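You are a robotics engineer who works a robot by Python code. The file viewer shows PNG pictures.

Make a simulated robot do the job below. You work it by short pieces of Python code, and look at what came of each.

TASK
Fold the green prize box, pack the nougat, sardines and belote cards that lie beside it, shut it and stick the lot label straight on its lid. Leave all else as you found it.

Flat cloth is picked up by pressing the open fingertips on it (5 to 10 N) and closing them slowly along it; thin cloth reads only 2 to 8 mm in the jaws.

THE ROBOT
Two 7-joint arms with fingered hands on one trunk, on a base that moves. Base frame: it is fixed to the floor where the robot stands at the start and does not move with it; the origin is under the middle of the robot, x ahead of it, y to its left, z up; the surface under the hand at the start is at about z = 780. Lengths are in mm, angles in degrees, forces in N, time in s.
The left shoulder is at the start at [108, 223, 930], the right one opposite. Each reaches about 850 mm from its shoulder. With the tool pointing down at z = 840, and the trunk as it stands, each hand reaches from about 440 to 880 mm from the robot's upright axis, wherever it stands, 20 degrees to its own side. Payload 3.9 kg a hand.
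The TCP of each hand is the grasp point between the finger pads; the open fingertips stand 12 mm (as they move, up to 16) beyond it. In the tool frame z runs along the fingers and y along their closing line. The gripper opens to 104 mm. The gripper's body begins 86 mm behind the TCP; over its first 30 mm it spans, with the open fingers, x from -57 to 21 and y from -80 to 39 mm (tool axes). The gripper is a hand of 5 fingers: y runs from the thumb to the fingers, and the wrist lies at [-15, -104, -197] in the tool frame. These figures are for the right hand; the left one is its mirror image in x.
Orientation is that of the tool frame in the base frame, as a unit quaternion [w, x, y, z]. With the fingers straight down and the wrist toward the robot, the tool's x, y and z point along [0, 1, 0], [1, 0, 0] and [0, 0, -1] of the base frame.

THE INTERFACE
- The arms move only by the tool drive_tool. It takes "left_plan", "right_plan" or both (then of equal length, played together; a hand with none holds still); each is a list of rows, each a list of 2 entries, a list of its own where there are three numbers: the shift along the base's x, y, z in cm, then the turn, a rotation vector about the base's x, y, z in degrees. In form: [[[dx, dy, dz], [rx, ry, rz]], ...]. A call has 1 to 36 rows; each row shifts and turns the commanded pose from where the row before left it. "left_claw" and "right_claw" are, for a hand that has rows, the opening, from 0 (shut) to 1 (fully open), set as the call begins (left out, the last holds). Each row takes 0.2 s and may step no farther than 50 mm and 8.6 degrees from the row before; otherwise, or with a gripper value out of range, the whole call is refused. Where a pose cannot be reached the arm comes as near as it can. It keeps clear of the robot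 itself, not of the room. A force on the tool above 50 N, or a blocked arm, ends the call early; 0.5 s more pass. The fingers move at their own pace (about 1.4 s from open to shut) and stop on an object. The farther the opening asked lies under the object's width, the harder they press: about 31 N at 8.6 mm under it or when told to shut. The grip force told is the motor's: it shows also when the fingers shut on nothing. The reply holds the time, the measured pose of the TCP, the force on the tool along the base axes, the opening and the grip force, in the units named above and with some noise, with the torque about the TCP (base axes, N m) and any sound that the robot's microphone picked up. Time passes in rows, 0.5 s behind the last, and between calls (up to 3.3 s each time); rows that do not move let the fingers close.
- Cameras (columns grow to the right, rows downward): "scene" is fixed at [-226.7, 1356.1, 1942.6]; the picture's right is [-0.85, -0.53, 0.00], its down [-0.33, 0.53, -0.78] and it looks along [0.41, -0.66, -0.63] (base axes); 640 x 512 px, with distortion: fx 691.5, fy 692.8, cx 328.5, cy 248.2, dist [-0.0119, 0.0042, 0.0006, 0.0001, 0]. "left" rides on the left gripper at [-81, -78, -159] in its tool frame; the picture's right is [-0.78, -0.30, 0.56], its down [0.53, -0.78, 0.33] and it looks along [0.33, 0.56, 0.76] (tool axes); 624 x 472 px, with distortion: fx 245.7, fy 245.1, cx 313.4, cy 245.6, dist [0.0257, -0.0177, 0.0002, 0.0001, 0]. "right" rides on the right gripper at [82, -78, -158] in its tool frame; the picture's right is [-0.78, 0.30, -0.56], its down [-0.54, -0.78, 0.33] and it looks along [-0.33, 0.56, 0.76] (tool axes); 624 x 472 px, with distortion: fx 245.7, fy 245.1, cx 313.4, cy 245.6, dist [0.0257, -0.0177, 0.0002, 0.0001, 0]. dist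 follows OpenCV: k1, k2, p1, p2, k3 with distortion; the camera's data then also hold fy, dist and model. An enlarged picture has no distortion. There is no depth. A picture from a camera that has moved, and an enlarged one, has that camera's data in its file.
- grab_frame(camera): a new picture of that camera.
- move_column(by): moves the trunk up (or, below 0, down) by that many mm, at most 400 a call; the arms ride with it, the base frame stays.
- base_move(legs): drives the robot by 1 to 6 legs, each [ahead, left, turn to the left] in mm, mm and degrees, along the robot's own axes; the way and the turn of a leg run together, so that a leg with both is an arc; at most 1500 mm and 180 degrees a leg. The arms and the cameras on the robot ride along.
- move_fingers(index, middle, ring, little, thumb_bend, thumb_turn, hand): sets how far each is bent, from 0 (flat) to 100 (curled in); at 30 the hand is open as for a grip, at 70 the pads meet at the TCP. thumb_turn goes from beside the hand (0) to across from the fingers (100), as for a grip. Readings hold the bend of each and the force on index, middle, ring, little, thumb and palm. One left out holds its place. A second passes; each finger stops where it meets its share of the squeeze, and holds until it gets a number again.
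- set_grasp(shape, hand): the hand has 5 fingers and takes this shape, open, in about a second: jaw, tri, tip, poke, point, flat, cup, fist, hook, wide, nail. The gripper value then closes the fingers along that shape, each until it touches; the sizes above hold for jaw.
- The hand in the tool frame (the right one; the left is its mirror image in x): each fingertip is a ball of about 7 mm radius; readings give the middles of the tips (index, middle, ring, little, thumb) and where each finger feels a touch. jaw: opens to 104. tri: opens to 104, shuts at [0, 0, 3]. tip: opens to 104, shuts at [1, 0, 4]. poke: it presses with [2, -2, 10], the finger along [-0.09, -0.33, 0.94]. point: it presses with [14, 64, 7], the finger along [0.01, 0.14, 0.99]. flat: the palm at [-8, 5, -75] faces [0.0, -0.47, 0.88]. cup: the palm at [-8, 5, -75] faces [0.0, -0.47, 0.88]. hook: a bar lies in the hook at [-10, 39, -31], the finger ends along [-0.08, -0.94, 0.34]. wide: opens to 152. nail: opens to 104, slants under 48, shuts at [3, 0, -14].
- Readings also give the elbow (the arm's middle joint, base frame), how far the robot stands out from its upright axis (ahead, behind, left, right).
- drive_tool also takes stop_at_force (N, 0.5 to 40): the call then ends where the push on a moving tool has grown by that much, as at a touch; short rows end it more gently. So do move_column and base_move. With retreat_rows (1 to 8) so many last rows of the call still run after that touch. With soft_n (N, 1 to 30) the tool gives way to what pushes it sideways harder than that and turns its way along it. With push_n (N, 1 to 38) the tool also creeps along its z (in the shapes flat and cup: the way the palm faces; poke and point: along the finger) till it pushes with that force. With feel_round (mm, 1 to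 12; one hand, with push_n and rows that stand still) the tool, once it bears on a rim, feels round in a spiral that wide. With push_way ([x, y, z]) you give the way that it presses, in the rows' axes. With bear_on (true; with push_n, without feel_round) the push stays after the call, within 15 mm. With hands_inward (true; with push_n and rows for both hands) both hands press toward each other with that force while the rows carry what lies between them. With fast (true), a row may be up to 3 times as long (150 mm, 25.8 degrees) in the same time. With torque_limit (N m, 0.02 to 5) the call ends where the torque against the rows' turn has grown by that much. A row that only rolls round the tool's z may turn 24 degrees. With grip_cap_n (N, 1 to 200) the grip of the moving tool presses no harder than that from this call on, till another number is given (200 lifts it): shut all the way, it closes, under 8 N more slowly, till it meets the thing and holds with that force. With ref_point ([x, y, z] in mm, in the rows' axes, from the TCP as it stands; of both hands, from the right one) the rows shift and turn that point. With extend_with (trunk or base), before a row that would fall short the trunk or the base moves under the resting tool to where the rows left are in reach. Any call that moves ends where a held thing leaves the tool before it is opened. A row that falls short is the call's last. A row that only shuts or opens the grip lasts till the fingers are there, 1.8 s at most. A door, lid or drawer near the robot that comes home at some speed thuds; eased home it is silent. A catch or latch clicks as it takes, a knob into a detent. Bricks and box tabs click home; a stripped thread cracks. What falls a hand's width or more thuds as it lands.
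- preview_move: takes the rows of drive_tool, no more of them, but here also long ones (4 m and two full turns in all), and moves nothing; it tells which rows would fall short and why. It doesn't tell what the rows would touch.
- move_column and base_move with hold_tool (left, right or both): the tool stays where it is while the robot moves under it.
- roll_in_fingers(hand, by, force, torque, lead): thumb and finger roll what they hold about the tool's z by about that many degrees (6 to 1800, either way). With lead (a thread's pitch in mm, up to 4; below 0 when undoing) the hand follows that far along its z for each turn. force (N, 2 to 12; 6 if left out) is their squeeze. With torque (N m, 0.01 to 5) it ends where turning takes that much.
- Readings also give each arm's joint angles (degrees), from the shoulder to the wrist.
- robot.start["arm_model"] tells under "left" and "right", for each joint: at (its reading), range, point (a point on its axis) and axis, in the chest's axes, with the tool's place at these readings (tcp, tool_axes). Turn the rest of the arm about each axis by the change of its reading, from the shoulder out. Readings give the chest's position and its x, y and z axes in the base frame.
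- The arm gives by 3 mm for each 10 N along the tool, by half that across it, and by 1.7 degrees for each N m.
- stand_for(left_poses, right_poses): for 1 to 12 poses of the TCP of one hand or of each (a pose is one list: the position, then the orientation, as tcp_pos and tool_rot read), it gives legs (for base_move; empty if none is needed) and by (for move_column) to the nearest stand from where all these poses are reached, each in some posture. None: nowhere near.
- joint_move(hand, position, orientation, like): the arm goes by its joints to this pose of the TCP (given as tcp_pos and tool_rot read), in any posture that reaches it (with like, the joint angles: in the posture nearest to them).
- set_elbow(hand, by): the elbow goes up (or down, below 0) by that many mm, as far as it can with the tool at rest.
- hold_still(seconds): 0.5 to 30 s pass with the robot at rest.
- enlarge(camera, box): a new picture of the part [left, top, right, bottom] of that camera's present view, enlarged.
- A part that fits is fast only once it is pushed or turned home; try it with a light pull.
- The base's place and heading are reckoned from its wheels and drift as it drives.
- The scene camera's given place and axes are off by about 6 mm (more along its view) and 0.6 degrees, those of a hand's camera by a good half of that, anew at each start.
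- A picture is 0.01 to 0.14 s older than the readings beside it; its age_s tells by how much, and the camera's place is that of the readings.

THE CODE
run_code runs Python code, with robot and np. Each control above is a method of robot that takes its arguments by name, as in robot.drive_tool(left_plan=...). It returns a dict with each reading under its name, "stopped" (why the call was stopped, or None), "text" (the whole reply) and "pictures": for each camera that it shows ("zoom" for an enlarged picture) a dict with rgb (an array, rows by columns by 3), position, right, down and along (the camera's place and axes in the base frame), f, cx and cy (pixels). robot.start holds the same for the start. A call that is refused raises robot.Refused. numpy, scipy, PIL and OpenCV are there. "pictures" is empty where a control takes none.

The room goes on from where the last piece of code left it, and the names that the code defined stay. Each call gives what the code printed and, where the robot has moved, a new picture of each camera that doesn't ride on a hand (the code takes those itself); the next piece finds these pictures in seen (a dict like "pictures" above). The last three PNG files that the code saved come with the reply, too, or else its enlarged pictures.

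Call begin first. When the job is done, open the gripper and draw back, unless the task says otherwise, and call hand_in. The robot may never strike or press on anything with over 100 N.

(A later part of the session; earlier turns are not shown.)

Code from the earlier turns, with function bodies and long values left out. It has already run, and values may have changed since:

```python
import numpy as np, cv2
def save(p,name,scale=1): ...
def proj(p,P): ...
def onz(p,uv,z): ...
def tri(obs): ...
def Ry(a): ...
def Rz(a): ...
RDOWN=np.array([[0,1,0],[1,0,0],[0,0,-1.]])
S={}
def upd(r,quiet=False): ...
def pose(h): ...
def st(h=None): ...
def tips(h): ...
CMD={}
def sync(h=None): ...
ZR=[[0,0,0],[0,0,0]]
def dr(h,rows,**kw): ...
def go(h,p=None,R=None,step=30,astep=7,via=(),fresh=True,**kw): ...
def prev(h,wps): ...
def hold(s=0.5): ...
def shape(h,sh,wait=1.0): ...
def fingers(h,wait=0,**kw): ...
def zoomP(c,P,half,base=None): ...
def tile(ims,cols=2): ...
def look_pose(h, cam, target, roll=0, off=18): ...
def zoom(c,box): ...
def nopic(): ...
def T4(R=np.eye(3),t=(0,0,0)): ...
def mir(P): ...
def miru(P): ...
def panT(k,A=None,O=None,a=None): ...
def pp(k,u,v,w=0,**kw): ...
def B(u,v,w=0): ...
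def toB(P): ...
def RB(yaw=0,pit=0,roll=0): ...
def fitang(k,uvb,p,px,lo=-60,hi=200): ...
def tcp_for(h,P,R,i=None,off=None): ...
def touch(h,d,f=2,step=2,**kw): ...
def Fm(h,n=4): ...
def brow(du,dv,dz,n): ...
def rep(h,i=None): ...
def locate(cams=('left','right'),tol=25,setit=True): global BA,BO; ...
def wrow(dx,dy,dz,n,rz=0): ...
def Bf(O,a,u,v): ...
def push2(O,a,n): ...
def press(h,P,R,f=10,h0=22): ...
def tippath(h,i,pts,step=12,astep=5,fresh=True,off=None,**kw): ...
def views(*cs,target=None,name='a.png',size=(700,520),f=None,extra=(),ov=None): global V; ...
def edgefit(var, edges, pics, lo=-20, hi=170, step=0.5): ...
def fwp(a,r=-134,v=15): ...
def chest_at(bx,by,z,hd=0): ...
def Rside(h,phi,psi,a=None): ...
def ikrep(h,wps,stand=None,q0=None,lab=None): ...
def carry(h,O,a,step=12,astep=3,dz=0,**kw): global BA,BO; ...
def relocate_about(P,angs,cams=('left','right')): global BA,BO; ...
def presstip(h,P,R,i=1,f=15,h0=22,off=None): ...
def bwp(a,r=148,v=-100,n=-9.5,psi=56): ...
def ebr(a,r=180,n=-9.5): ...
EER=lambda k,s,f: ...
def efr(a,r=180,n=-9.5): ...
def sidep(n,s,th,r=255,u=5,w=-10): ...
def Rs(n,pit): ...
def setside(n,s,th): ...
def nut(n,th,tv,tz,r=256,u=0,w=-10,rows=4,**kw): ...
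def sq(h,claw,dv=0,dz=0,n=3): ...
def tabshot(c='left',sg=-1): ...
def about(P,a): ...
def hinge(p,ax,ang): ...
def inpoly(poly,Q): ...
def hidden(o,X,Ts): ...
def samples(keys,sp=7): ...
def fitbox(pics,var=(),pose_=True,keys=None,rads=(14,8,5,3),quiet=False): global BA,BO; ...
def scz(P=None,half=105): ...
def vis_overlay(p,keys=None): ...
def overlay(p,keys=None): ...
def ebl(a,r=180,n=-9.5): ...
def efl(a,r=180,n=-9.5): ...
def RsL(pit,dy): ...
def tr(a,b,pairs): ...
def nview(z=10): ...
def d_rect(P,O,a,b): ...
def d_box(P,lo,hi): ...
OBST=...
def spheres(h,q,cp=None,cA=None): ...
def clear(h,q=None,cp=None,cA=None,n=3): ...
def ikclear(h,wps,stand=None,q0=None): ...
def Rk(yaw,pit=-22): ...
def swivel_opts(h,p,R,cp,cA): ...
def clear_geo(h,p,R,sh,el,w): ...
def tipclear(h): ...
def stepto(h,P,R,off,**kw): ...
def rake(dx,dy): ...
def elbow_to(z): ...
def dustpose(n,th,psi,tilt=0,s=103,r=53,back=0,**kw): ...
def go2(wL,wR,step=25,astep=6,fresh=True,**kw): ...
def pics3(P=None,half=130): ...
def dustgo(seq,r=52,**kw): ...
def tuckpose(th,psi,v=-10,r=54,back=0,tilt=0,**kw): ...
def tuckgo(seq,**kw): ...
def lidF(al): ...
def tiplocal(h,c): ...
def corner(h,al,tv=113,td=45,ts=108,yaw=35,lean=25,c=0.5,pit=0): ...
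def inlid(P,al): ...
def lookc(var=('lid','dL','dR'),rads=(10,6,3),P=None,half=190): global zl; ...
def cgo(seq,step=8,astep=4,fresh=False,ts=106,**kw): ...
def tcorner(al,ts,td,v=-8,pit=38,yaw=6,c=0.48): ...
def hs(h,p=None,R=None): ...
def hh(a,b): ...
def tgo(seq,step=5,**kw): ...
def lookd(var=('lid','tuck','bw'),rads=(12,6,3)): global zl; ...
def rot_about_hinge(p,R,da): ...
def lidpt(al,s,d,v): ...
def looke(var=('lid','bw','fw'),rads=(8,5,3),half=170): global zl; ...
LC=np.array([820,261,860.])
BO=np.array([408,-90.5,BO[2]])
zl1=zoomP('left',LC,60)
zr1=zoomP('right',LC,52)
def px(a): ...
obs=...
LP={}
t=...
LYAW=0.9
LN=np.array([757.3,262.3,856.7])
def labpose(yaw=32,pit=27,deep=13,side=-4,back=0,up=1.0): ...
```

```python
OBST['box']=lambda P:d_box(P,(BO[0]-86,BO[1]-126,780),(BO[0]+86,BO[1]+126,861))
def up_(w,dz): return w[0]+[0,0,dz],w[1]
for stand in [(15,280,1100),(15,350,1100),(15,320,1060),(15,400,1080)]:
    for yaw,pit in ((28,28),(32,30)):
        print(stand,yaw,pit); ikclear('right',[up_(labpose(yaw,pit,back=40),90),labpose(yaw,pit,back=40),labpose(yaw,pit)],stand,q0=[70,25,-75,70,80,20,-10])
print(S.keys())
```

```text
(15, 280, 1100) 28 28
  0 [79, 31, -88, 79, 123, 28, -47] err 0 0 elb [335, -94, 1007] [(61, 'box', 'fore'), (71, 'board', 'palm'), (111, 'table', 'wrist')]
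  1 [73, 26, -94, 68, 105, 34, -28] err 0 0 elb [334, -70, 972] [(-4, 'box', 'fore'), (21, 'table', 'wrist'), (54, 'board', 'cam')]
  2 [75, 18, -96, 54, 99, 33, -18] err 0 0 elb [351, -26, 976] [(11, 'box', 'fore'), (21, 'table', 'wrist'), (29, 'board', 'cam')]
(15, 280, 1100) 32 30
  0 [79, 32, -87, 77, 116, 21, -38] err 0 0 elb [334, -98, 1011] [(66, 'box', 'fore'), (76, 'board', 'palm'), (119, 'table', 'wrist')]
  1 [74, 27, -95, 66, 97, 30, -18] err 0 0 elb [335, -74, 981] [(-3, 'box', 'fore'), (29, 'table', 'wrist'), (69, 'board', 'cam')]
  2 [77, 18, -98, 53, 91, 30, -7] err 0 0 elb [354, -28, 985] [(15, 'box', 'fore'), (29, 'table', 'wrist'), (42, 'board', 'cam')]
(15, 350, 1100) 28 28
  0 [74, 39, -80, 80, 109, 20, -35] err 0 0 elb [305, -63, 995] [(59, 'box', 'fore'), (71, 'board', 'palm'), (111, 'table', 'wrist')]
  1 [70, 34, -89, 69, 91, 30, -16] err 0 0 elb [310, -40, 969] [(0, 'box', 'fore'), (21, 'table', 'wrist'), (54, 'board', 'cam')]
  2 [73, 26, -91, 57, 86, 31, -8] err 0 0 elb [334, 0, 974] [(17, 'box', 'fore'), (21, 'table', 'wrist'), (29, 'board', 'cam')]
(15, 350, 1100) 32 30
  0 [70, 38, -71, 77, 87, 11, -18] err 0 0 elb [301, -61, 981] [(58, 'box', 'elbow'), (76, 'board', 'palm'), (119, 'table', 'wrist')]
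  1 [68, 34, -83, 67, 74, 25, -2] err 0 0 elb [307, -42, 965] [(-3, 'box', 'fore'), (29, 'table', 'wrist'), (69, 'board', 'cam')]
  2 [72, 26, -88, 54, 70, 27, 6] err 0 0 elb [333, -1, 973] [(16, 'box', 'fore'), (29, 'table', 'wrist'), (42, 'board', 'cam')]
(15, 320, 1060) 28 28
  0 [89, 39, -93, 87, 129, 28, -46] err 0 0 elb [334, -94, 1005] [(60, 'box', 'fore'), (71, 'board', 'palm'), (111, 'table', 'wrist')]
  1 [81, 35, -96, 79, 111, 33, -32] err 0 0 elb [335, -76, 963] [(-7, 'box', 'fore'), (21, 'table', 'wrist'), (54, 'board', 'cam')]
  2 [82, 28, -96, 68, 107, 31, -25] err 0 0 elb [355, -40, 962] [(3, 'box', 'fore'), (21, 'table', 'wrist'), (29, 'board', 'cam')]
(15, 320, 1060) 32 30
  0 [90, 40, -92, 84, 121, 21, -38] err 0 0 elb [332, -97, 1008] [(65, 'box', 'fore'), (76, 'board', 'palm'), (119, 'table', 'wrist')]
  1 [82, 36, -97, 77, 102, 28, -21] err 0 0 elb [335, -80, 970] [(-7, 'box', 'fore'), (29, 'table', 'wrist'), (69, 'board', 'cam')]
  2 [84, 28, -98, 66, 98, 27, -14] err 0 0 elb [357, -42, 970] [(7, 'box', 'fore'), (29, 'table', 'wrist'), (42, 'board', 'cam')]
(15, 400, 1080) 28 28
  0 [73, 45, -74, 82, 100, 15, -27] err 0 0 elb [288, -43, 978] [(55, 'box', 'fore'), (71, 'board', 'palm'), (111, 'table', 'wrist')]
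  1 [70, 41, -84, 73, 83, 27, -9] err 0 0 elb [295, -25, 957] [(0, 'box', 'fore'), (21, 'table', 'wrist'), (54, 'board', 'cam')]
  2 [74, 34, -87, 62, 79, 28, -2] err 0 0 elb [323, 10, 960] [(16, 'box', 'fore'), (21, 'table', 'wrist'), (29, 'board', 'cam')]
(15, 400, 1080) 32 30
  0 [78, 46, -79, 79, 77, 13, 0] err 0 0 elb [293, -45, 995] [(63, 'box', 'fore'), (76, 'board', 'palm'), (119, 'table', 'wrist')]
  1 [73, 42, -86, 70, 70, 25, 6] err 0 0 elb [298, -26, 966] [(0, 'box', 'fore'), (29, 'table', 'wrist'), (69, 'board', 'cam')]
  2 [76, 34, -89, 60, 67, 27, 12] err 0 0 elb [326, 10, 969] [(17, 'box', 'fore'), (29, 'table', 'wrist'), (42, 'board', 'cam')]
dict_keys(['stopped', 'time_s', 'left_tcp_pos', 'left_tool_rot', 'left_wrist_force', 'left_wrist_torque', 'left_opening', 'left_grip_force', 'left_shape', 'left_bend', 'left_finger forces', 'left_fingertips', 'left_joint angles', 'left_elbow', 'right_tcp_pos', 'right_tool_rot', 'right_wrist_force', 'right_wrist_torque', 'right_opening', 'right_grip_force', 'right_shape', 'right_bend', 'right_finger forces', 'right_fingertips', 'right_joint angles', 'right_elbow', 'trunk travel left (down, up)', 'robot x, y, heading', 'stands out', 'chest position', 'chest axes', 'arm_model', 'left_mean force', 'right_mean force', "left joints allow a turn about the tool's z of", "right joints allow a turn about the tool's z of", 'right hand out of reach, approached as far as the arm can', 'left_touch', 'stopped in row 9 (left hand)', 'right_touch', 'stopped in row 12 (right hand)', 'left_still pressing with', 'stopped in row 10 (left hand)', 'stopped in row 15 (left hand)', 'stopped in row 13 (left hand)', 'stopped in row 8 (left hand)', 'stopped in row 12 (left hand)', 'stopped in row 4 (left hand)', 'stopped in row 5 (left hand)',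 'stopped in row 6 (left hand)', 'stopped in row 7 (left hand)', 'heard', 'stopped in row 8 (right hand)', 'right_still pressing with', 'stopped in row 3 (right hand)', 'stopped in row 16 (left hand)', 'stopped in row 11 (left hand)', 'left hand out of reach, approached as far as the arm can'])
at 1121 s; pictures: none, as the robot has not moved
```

```python
print(S['robot x, y, heading'])
for stand in [(10,-60,1100),(10,-130,1100),(0,-100,1060)]:
    for yaw,pit in ((14,28),(20,28)):
        print(stand,yaw,pit); ikclear('left',[up_(labpose(yaw,pit,side=-10,back=40),90),labpose(yaw,pit,side=-10,back=40),labpose(yaw,pit,side=-10)],stand)
del OBST['box']
for stand in [(-250,-150,1100),(-200,-200,1100),(-108,-58,1100),(-250,-100,1100)]:
    print('place',stand); ikclear('left',[(B(-45,-10,200),RB(15,-60)),(B(-45,-10,100),RB(15,-55)),(B(-45,-10,100),RB(15,-45))],stand)
    ikclear('right',[(B(50,0,90),RB(90,0)),(B(50,0,90),RB(70,10))],stand)
OBST['box']=lambda P:d_box(P,(BO[0]-86,BO[1]-126,780),(BO[0]+86,BO[1]+126,861))
```

```text
[-108.5, -58.6, 0.6]
(10, -60, 1100) 14 28
  0 [61, 43, -63, 88, -36, -54, 97] err 0 0 elb [262, 374, 959] [(19, 'board', 'palm'), (109, 'strut', 'palm'), (111, 'table', 'wrist')]
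  1 [55, 39, -67, 78, -49, -54, 111] err 0 0 elb [258, 354, 927] [(21, 'table', 'wrist'), (34, 'board', 'palm'), (92, 'box', 'cam')]
  2 [59, 34, -67, 66, -52, -48, 116] err 0 0 elb [280, 332, 932] [(21, 'table', 'wrist'), (34, 'board', 'flange'), (76, 'disp', 'palm')]
(10, -60, 1100) 20 28
  0 [64, 40, -66, 86, -35, -63, 95] err 0 0 elb [278, 358, 960] [(30, 'board', 'palm'), (107, 'box', 'wrist'), (111, 'table', 'wrist')]
  1 [58, 36, -70, 76, -46, -62, 108] err 0 0 elb [272, 338, 928] [(21, 'table', 'wrist'), (44, 'board', 'palm'), (81, 'box', 'wrist')]
  2 [61, 32, -70, 64, -47, -55, 112] err 0 0 elb [292, 318, 935] [(21, 'table', 'wrist'), (51, 'board', 'flange'), (74, 'disp', 'palm')]
(10, -130, 1100) 14 28
  0 [59, 49, -59, 85, -38, -45, 101] err 0 0 elb [237, 330, 966] [(19, 'board', 'palm'), (109, 'strut', 'palm'), (111, 'table', 'wrist')]
  1 [53, 44, -62, 75, -54, -45, 117] err 0 0 elb [237, 309, 933] [(21, 'table', 'wrist'), (34, 'board', 'palm'), (92, 'box', 'cam')]
  2 [58, 39, -63, 62, -58, -40, 123] err 0 0 elb [265, 285, 936] [(21, 'table', 'wrist'), (34, 'board', 'flange'), (76, 'disp', 'palm')]
(10, -130, 1100) 20 28
  0 [61, 47, -63, 85, -36, -54, 99] err 0 0 elb [252, 319, 967] [(30, 'board', 'palm'), (107, 'box', 'wrist'), (111, 'table', 'wrist')]
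  1 [56, 42, -66, 74, -48, -54, 113] err 0 0 elb [251, 297, 935] [(21, 'table', 'wrist'), (44, 'board', 'palm'), (81, 'box', 'wrist')]
  2 [60, 37, -66, 61, -51, -48, 118] err 0 0 elb [275, 275, 940] [(21, 'table', 'wrist'), (51, 'board', 'flange'), (74, 'disp', 'palm')]
(0, -100, 1060) 14 28
  0 [65, 48, -57, 91, -30, -50, 91] err 0 0 elb [251, 356, 931] [(19, 'board', 'palm'), (86, 'table', 'elbow'), (109, 'strut', 'palm')]
  1 [57, 45, -59, 83, -45, -48, 105] err 0 0 elb [244, 340, 896] [(21, 'table', 'wrist'), (34, 'board', 'palm'), (92, 'box', 'cam')]
  2 [61, 40, -60, 71, -48, -42, 109] err 0 0 elb [268, 319, 900] [(21, 'table', 'wrist'), (34, 'board', 'flange'), (76, 'disp', 'palm')]
(0, -100, 1060) 20 28
  0 [67, 45, -61, 90, -30, -58, 90] err 0 0 elb [267, 343, 932] [(30, 'board', 'palm'), (86, 'table', 'elbow'), (107, 'box', 'wrist')]
  1 [60, 42, -64, 82, -42, -57, 103] err 0 0 elb [260, 328, 899] [(21, 'table', 'wrist'), (44, 'board', 'palm'), (81, 'box', 'wrist')]
  2 [64, 38, -64, 70, -44, -51, 106] err 0 0 elb [281, 309, 904] [(21, 'table', 'wrist'), (51, 'board', 'flange'), (74, 'disp', 'palm')]
place (-250, -150, 1100)
  0 [68, 15, -76, 101, -34, -96, 79] err 0 0 elb [77, 140, 948] [(179, 'table', 'flange'), (439, 'board', 'elbow'), (513, 'strut', 'elbow')]
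  1 [61, 15, -80, 94, -36, -92, 88] err 0 0 elb [55, 137, 911] [(98, 'table', 'flange'), (449, 'board', 'elbow'), (534, 'strut', 'elbow')]
  2 [62, 15, -75, 96, -25, -93, 82] err 0 0 elb [60, 137, 918] [(120, 'table', 'flange'), (445, 'board', 'palm'), (526, 'strut', 'palm')]
  0 [93, -12, -87, 7, 122, -66, -79] err 30 12 elb [108, -288, 1080] [(151, 'table', 'palm'), (393, 'board', 'palm'), (431, 'disp', 'palm')]
  1 [95, -15, -91, 7, 112, -61, -54] err 24 10 elb [103, -271, 1086] [(148, 'table', 'palm'), (380, 'board', 'palm'), (418, 'disp', 'palm')]
place (-200, -200, 1100)
  0 [63, 25, -75, 117, -37, -99, 76] err 0 0 elb [100, 142, 932] [(164, 'table', 'elbow'), (413, 'board', 'elbow'), (491, 'strut', 'elbow')]
  1 [55, 25, -79, 109, -40, -96, 85] err 0 0 elb [75, 143, 898] [(98, 'table', 'flange'), (426, 'board', 'elbow'), (514, 'strut', 'elbow')]
  2 [57, 25, -74, 112, -27, -97, 80] err 0 0 elb [80, 141, 904] [(120, 'table', 'flange'), (423, 'board', 'elbow'), (510, 'strut', 'elbow')]
  0 [93, -17, -77, 7, 110, -69, -74] err 17 7 elb [150, -310, 1081] [(152, 'table', 'palm'), (383, 'board', 'palm'), (414, 'disp', 'palm')]
  1 [95, -20, -84, 7, 103, -65, -48] err 13 5 elb [142, -292, 1088] [(147, 'table', 'palm'), (371, 'board', 'palm'), (402, 'disp', 'palm')]
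place (-108, -58, 1100)
  0 [56, -3, -80, 110, -54, -113, 63] err 0 0 elb [186, 131, 889] [(73, 'table', 'elbow'), (328, 'board', 'elbow'), (421, 'strut', 'elbow')]
  1 [48, 0, -83, 103, -54, -109, 75] err 0 0 elb [153, 146, 852] [(74, 'table', 'elbow'), (344, 'board', 'elbow'), (443, 'strut', 'elbow')]
  2 [47, -1, -77, 106, -46, -111, 70] err 0 0 elb [152, 138, 852] [(75, 'table', 'elbow'), (348, 'board', 'elbow'), (447, 'strut', 'elbow')]
  0 [87, 22, -77, 66, 106, -71, -52] err 0 0 elb [242, -384, 1047] [(151, 'table', 'palm'), (366, 'board', 'palm'), (389, 'disp', 'palm')]
  1 [91, 21, -83, 73, 94, -68, -22] err 0 0 elb [245, -381, 1069] [(145, 'table', 'palm'), (358, 'board', 'palm'), (382, 'disp', 'palm')]
place (-250, -100, 1100)
  0 [70, 7, -79, 94, -34, -98, 81] err 0 0 elb [88, 143, 955] [(179, 'table', 'flange'), (431, 'board', 'elbow'), (502, 'strut', 'elbow')]
  1 [63, 7, -82, 87, -36, -94, 89] err 0 0 elb [66, 140, 917] [(98, 'table', 'flange'), (439, 'board', 'elbow'), (523, 'strut', 'elbow')]
  2 [64, 7, -77, 89, -25, -95, 84] err 0 0 elb [70, 141, 922] [(120, 'table', 'flange'), (437, 'board', 'elbow'), (520, 'strut', 'elbow')]
  0 [93, -8, -81, 7, 116, -70, -82] err 25 11 elb [114, -261, 1081] [(151, 'table', 'palm'), (387, 'board', 'palm'), (423, 'disp', 'palm')]
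  1 [95, -11, -86, 7, 107, -66, -58] err 18 8 elb [110, -243, 1088] [(147, 'table', 'palm'), (373, 'board', 'palm'), (409, 'disp', 'palm')]
at 1121 s; pictures: none, as the robot has not moved
```

```python
Rp=labpose(20,28,side=-10)[1]
go('left',np.array([500,215,1000.]),Rp,claw=0.35)
go('right',*look_pose('right',(440,-110,1020),LC+[-150,50,0],10,off=15))
r=upd(robot.base_move(legs=[[118,-50,0]])); hold(0.5); sync()
print(S['robot x, y, heading'],S['chest position']); st(); print(clear('left'),clear('right'))
zl1=zoomP('left',LC,70); zr1=zoomP('right',LC,60)
def labov(p,C=None):
    im=np.ascontiguousarray(np.asarray(p['rgb']).astype(np.uint8)).copy()
    C=[LP[k] for k in('NL','NR','FR','FL')] if C is None else C
    for q in proj(p,np.array(C)):
        if np.isfinite(q).all(): cv2.drawMarker(im,(int(round(q[0])),int(round(q[1]))),(255,0,255),cv2.MARKER_CROSS,9,1)
    return im
save(labov(zl1),'a.png',2); save(labov(zr1),'b.png',2)
```

```text
[8.5, -108.8, 0.3] [13.1, -104.1, 1105.7]
left p [618.4, 168.0, 1000.5] F [-0.1, 0.7, -0.2] T [0.01, 0.02, -0.01] ff [0.1, 0.1, 0.1, 0.1, 0.0, 0.0] bend [56.0, 56.0, 95.0, 96.0, 56.0, 100.0] j [59, 48, -64, 116, -31, -80, 84] elb [238, 355, 969]
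right p [687.3, -38.8, 943.6] F [-0.8, -0.1, -0.3] T [0.03, 0.01, 0.0] ff [0.0, 0.0, 0.0, 0.0, 0.0, 0.0] bend [31.0, 30.0, 95.0, 96.0, 34.0, 97.0] j [102, 12, -128, 53, 51, 36, 73] elb [373, -380, 1123]
[(100, 'box', 'wrist'), (127, 'table', 'elbow'), (152, 'board', 'palm')] [(138, 'box', 'wrist'), (168, 'table', 'wrist'), (318, 'disp', 'palm')]
at 1129 s; pictures: scene, a.png, b.png
```

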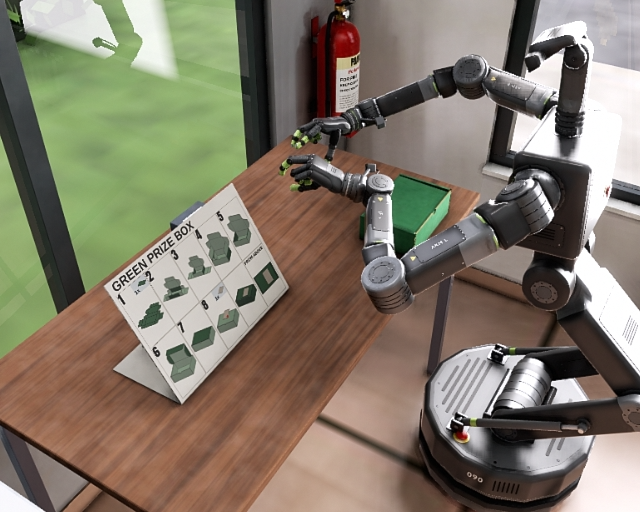

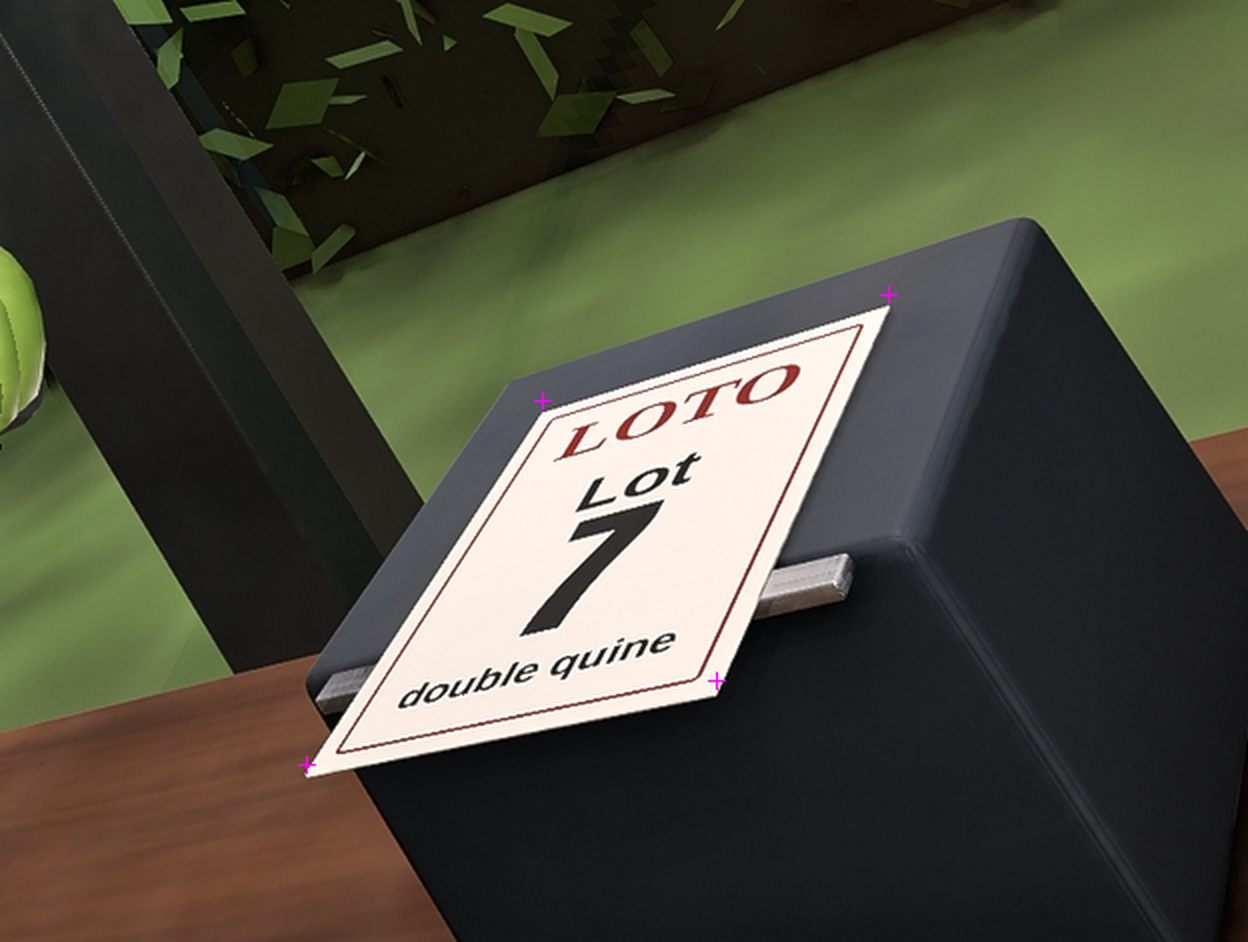

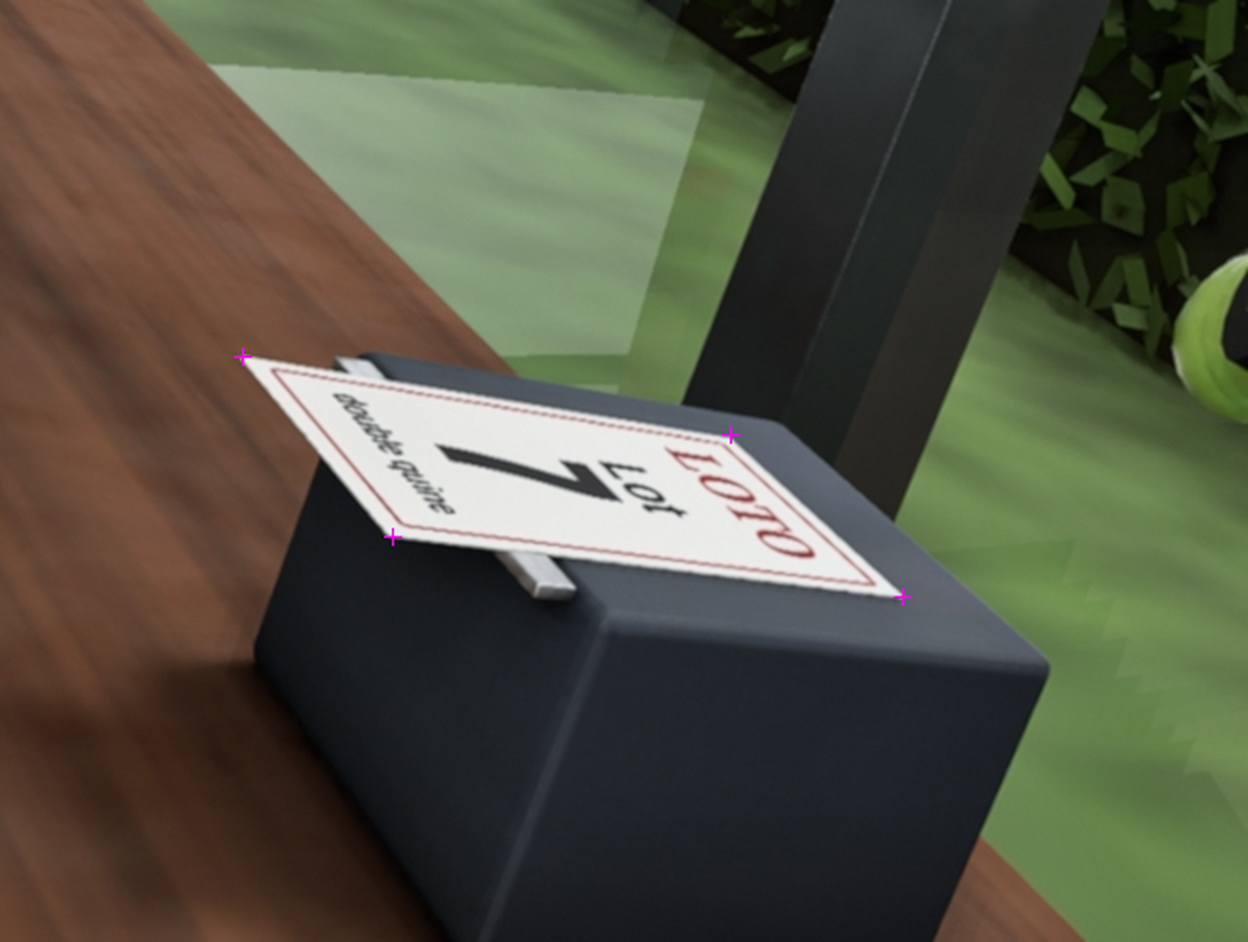

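```python
LN=np.array([757.0,262.3,855.3])
a1=labpose(20,28,side=-6,back=45,up=0)
print(prev('left',[up_(a1,70),a1,labpose(20,28,side=-6)]))
go('left',*up_(a1,70),step=20); print(clear('left'))
go('left',*a1,step=10,fresh=False); print(clear('left')); st('left'); hold(0.5)
print(tips('left')[[0,1,4]].round(1).tolist())
PN=LN+[5,-6,0]
zl1=zoomP('left',PN,110); zr1=zoomP('right',PN,70)
save(labov(zl1),'a.png',2); save(labov(zr1),'b.png',2)
```

```text
every row is in reach
left fingertips at the last pose, as now bent (base frame): [[784.0, 252.0, 879.0], [778.0, 269.0, 879.0], [710.0, 260.0, 879.0], [699.0, 268.0, 880.0], [758.0, 252.0, 835.0]]
[(29, 'board', 'palm'), (91, 'table', 'wrist'), (97, 'box', 'wrist')]
[(21, 'table', 'wrist'), (40, 'board', 'palm'), (81, 'box', 'wrist')]
left p [724.1, 238.1, 856.2] F [-0.1, -0.8, -0.3] T [-0.04, -0.03, 0.0] ff [0.0, 0.0, 0.1, 0.0, 0.1, 0.0] bend [56.0, 56.0, 95.0, 96.0, 56.0, 100.0] j [54, 39, -66, 75, -49, -57, 111] elb [248, 313, 932]
[[741.8, 235.1, 876.6], [734.8, 251.5, 876.2], [715.6, 234.8, 832.0]]
at 1136 s; pictures: scene, a.png, b.png
```

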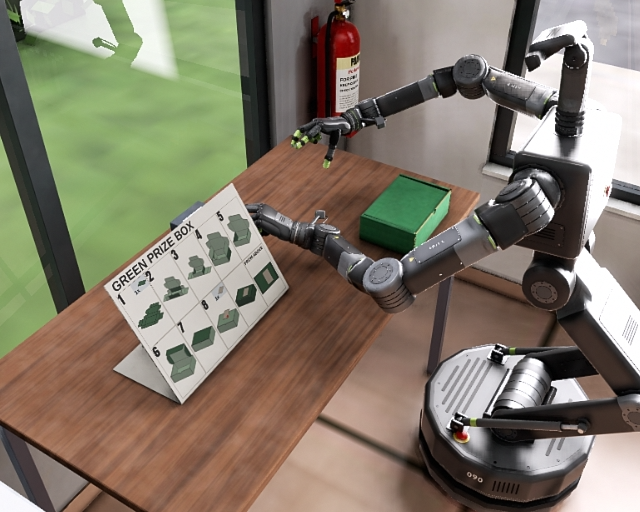

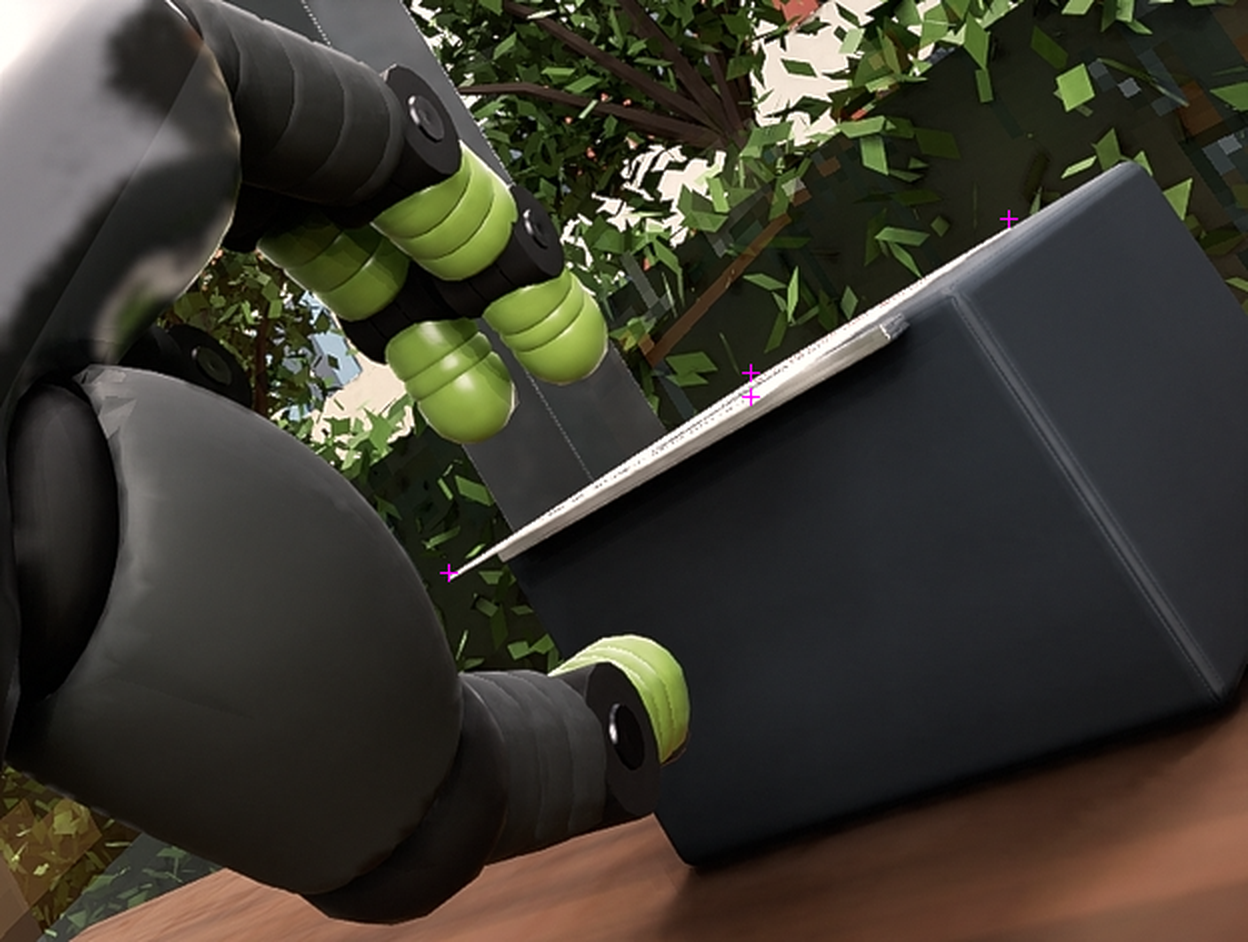

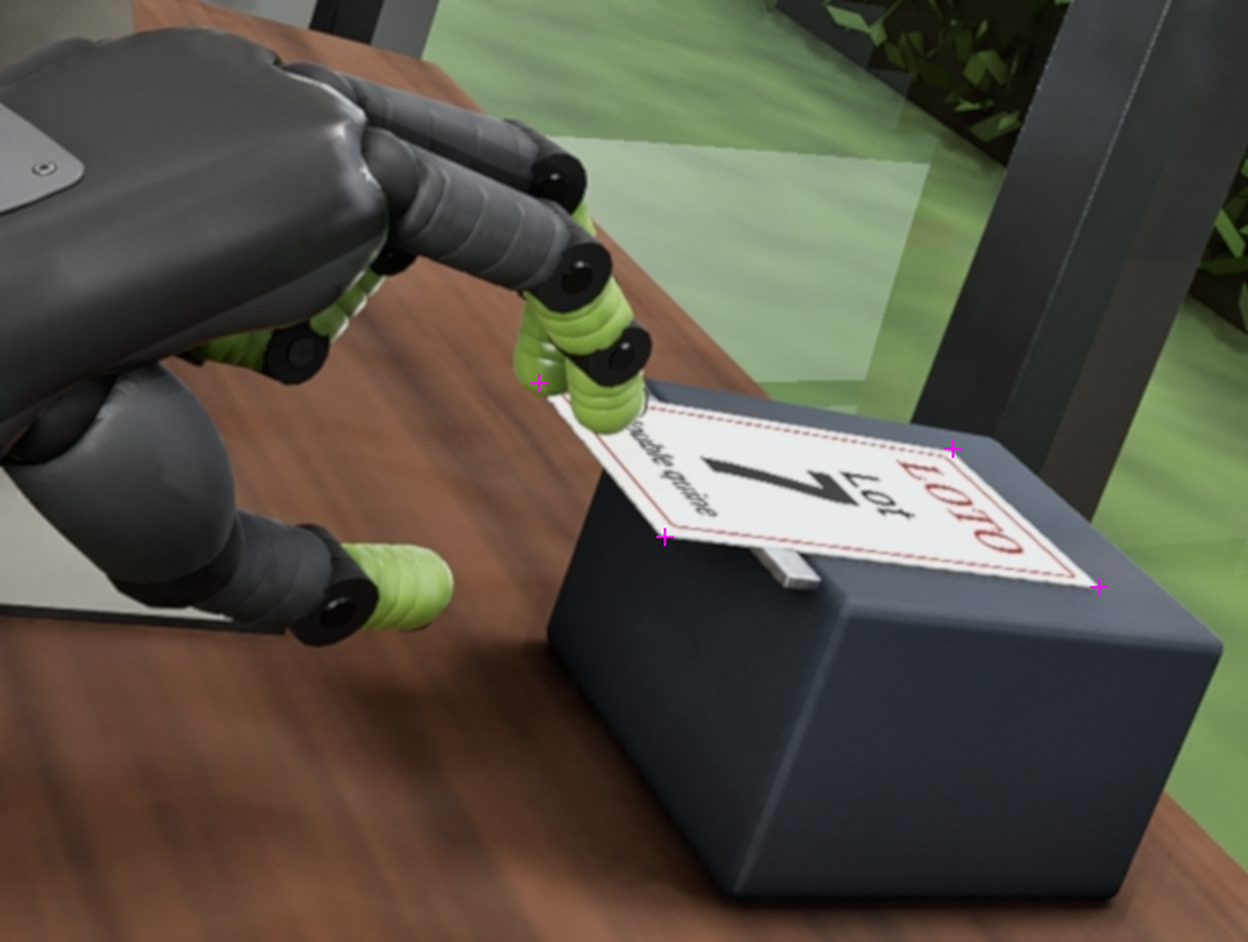

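```python
g=labpose(20,28,side=-4,deep=15,up=1.0)
r=go('left',*g,step=6,fresh=False,stop_at_force=4)
dr('left',[ZR]*4,claw=0.1,grip_cap_n=9)
print(tips('left')[[0,1,4]].round(1).tolist(),S['left_finger forces'],S['left_wrist_force'])
z0=zoomP('left',PN,70)
dr('left',[ZR]*7,claw=0,grip_cap_n=9)
print(tips('left')[[0,1,4]].round(1).tolist(),S['left_finger forces'],S['left_mean force'],S['left_opening'],clear('left'))
zl1=zoomP('left',PN,70); zr1=zoomP('right',PN+[30,0,0],52)
save(tile([labov(z0),labov(zl1)],2),'a.png',1.5); save(labov(zr1),'b.png',2)
```

```text
[[779.6, 253.9, 867.1], [773.8, 270.3, 867.3], [766.0, 257.9, 845.9]] [0.1, 0.0, 0.0, 0.1, 0.0, 0.0] [0.2, 0.4, -0.6]
[[777.2, 253.1, 862.0], [769.5, 269.8, 862.0], [766.1, 259.3, 851.2]] [5.2, 5.1, 0.0, 0.0, 9.6, 0.0] [0.24, 0.12, 0.8] 0.5 [(21, 'table', 'wrist'), (44, 'board', 'flange'), (77, 'disp', 'palm')]
at 1146 s; pictures: scene, a.png, b.png
```

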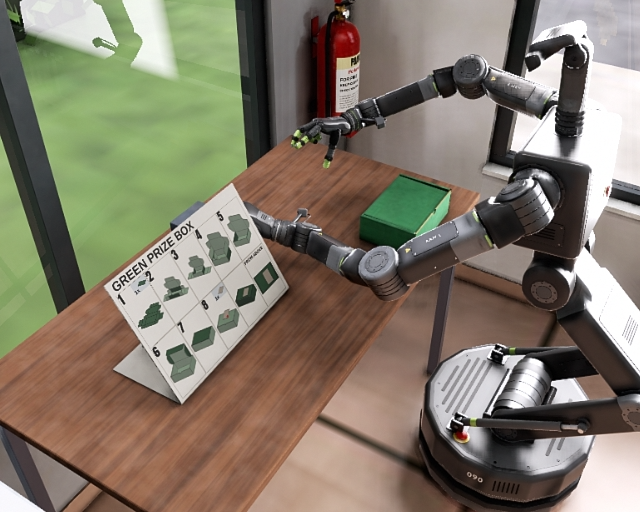

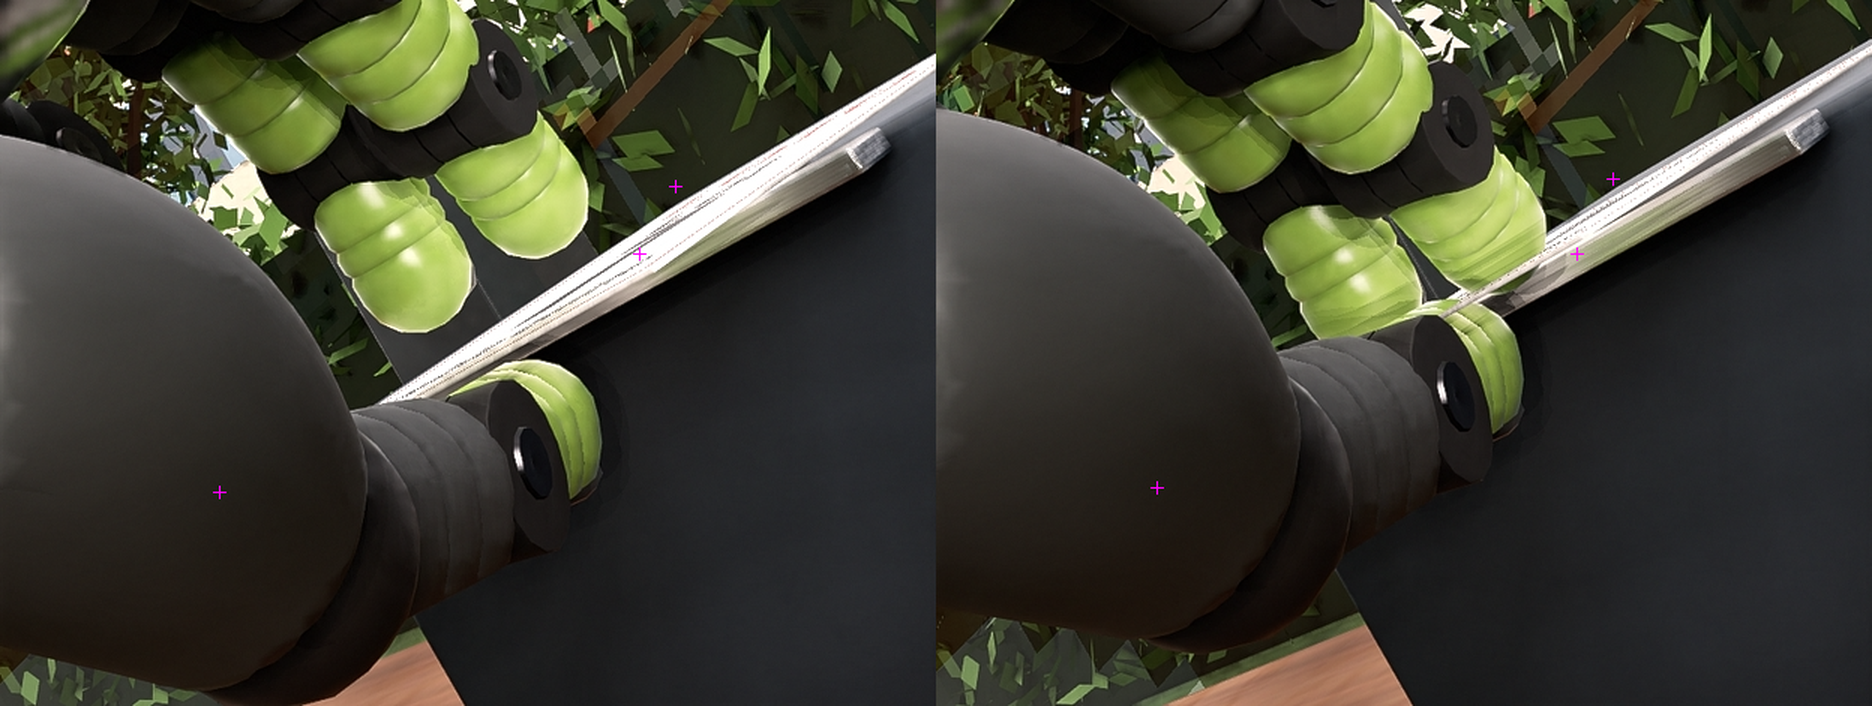

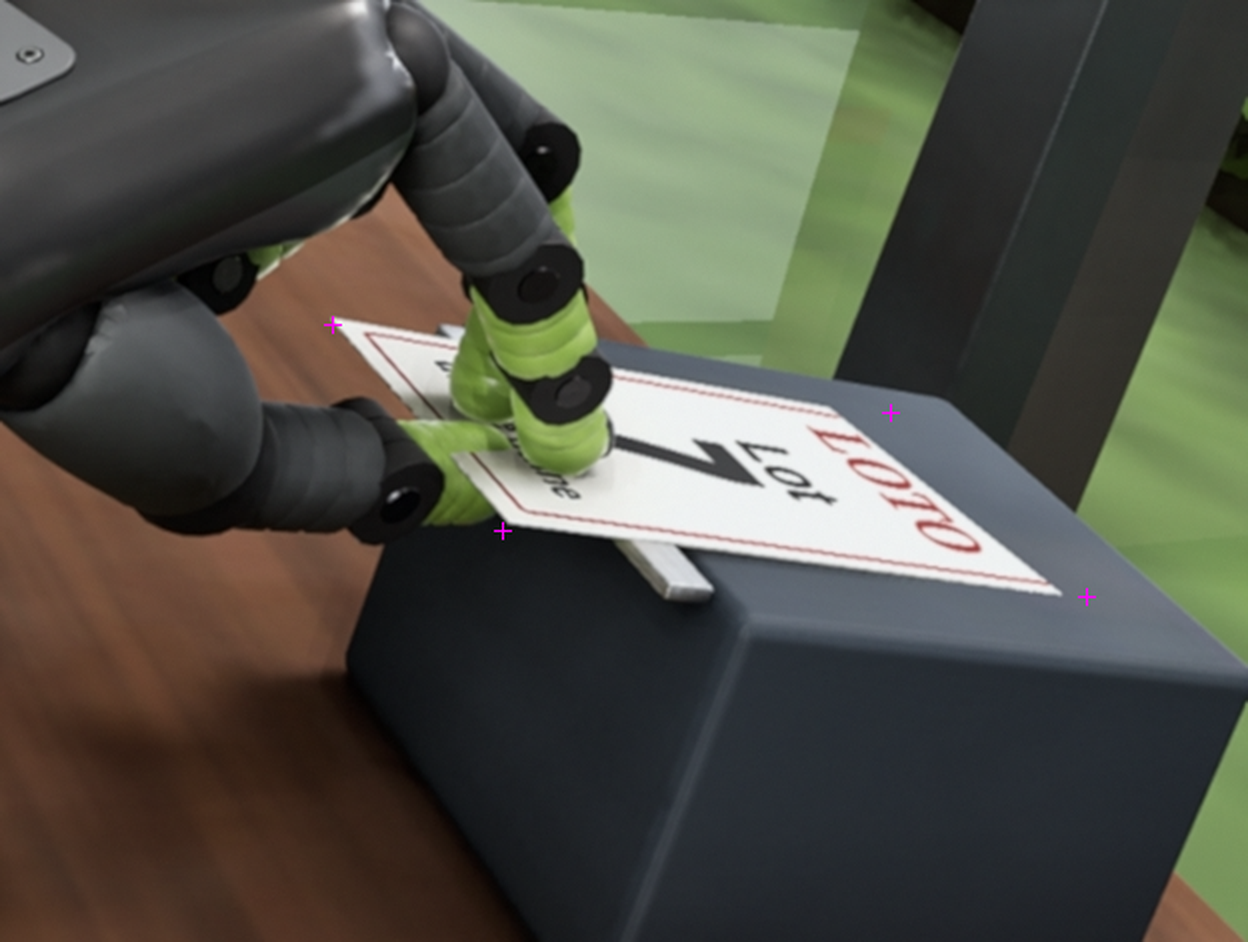

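```python
p,R=CMD['left']
ikclear('left',[(p+[0,-5,35],R),(p+[0,-20,75],R)])
go('left',p+[0,-2,18],R,step=4,fresh=False); hold(0.5); print(S['left_mean force'],S['left_finger forces'])
z1=zoomP('right',PN+[30,0,20],60)
go('left',p+[0,-8,45],R,step=5,fresh=False); hold(0.5); print(S['left_mean force'],S['left_finger forces'])
z2=zoomP('right',PN+[30,0,30],60)
go('left',p+[-5,-20,75],R,step=6,fresh=False); hold(0.5); print(S['left_mean force'],S['left_finger forces'],np.array(S['left_fingertips'])[[0,1,4]].tolist())
zr1=zoomP('right',PN+[30,-15,45],65); zl1=zoomP('left',pose('left')[0]+[35,0,-20],100)
save(tile([z1,z2],2),'c.png',1.5); save(zl1,'a.png',2); save(zr1,'b.png',2)
```

```text
0 [61, 35, -65, 65, -47, -49, 110] err 0 0 elb [278, 295, 949] [(45, 'board', 'palm'), (55, 'table', 'wrist'), (94, 'disp', 'palm')]
  1 [63, 36, -64, 70, -41, -51, 102] err 0 0 elb [282, 300, 962] [(43, 'board', 'palm'), (95, 'table', 'wrist'), (110, 'box', 'wrist')]
[-0.15, 0.36, 0.29] [3.3, 3.5, 0.0, 0.0, 6.5, 0.1]
[-0.09, -0.25, 0.33] [3.4, 3.5, 0.0, 0.0, 6.8, 0.0]
[0.27, 0.07, -0.3] [3.4, 3.4, 0.0, 0.0, 6.8, 0.0] [[-7.8, 3.5, 3.3], [9.4, 4.4, 3.1], [-0.3, -5.8, 2.4]]
at 1157 s; pictures: scene, c.png, a.png, b.png
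```

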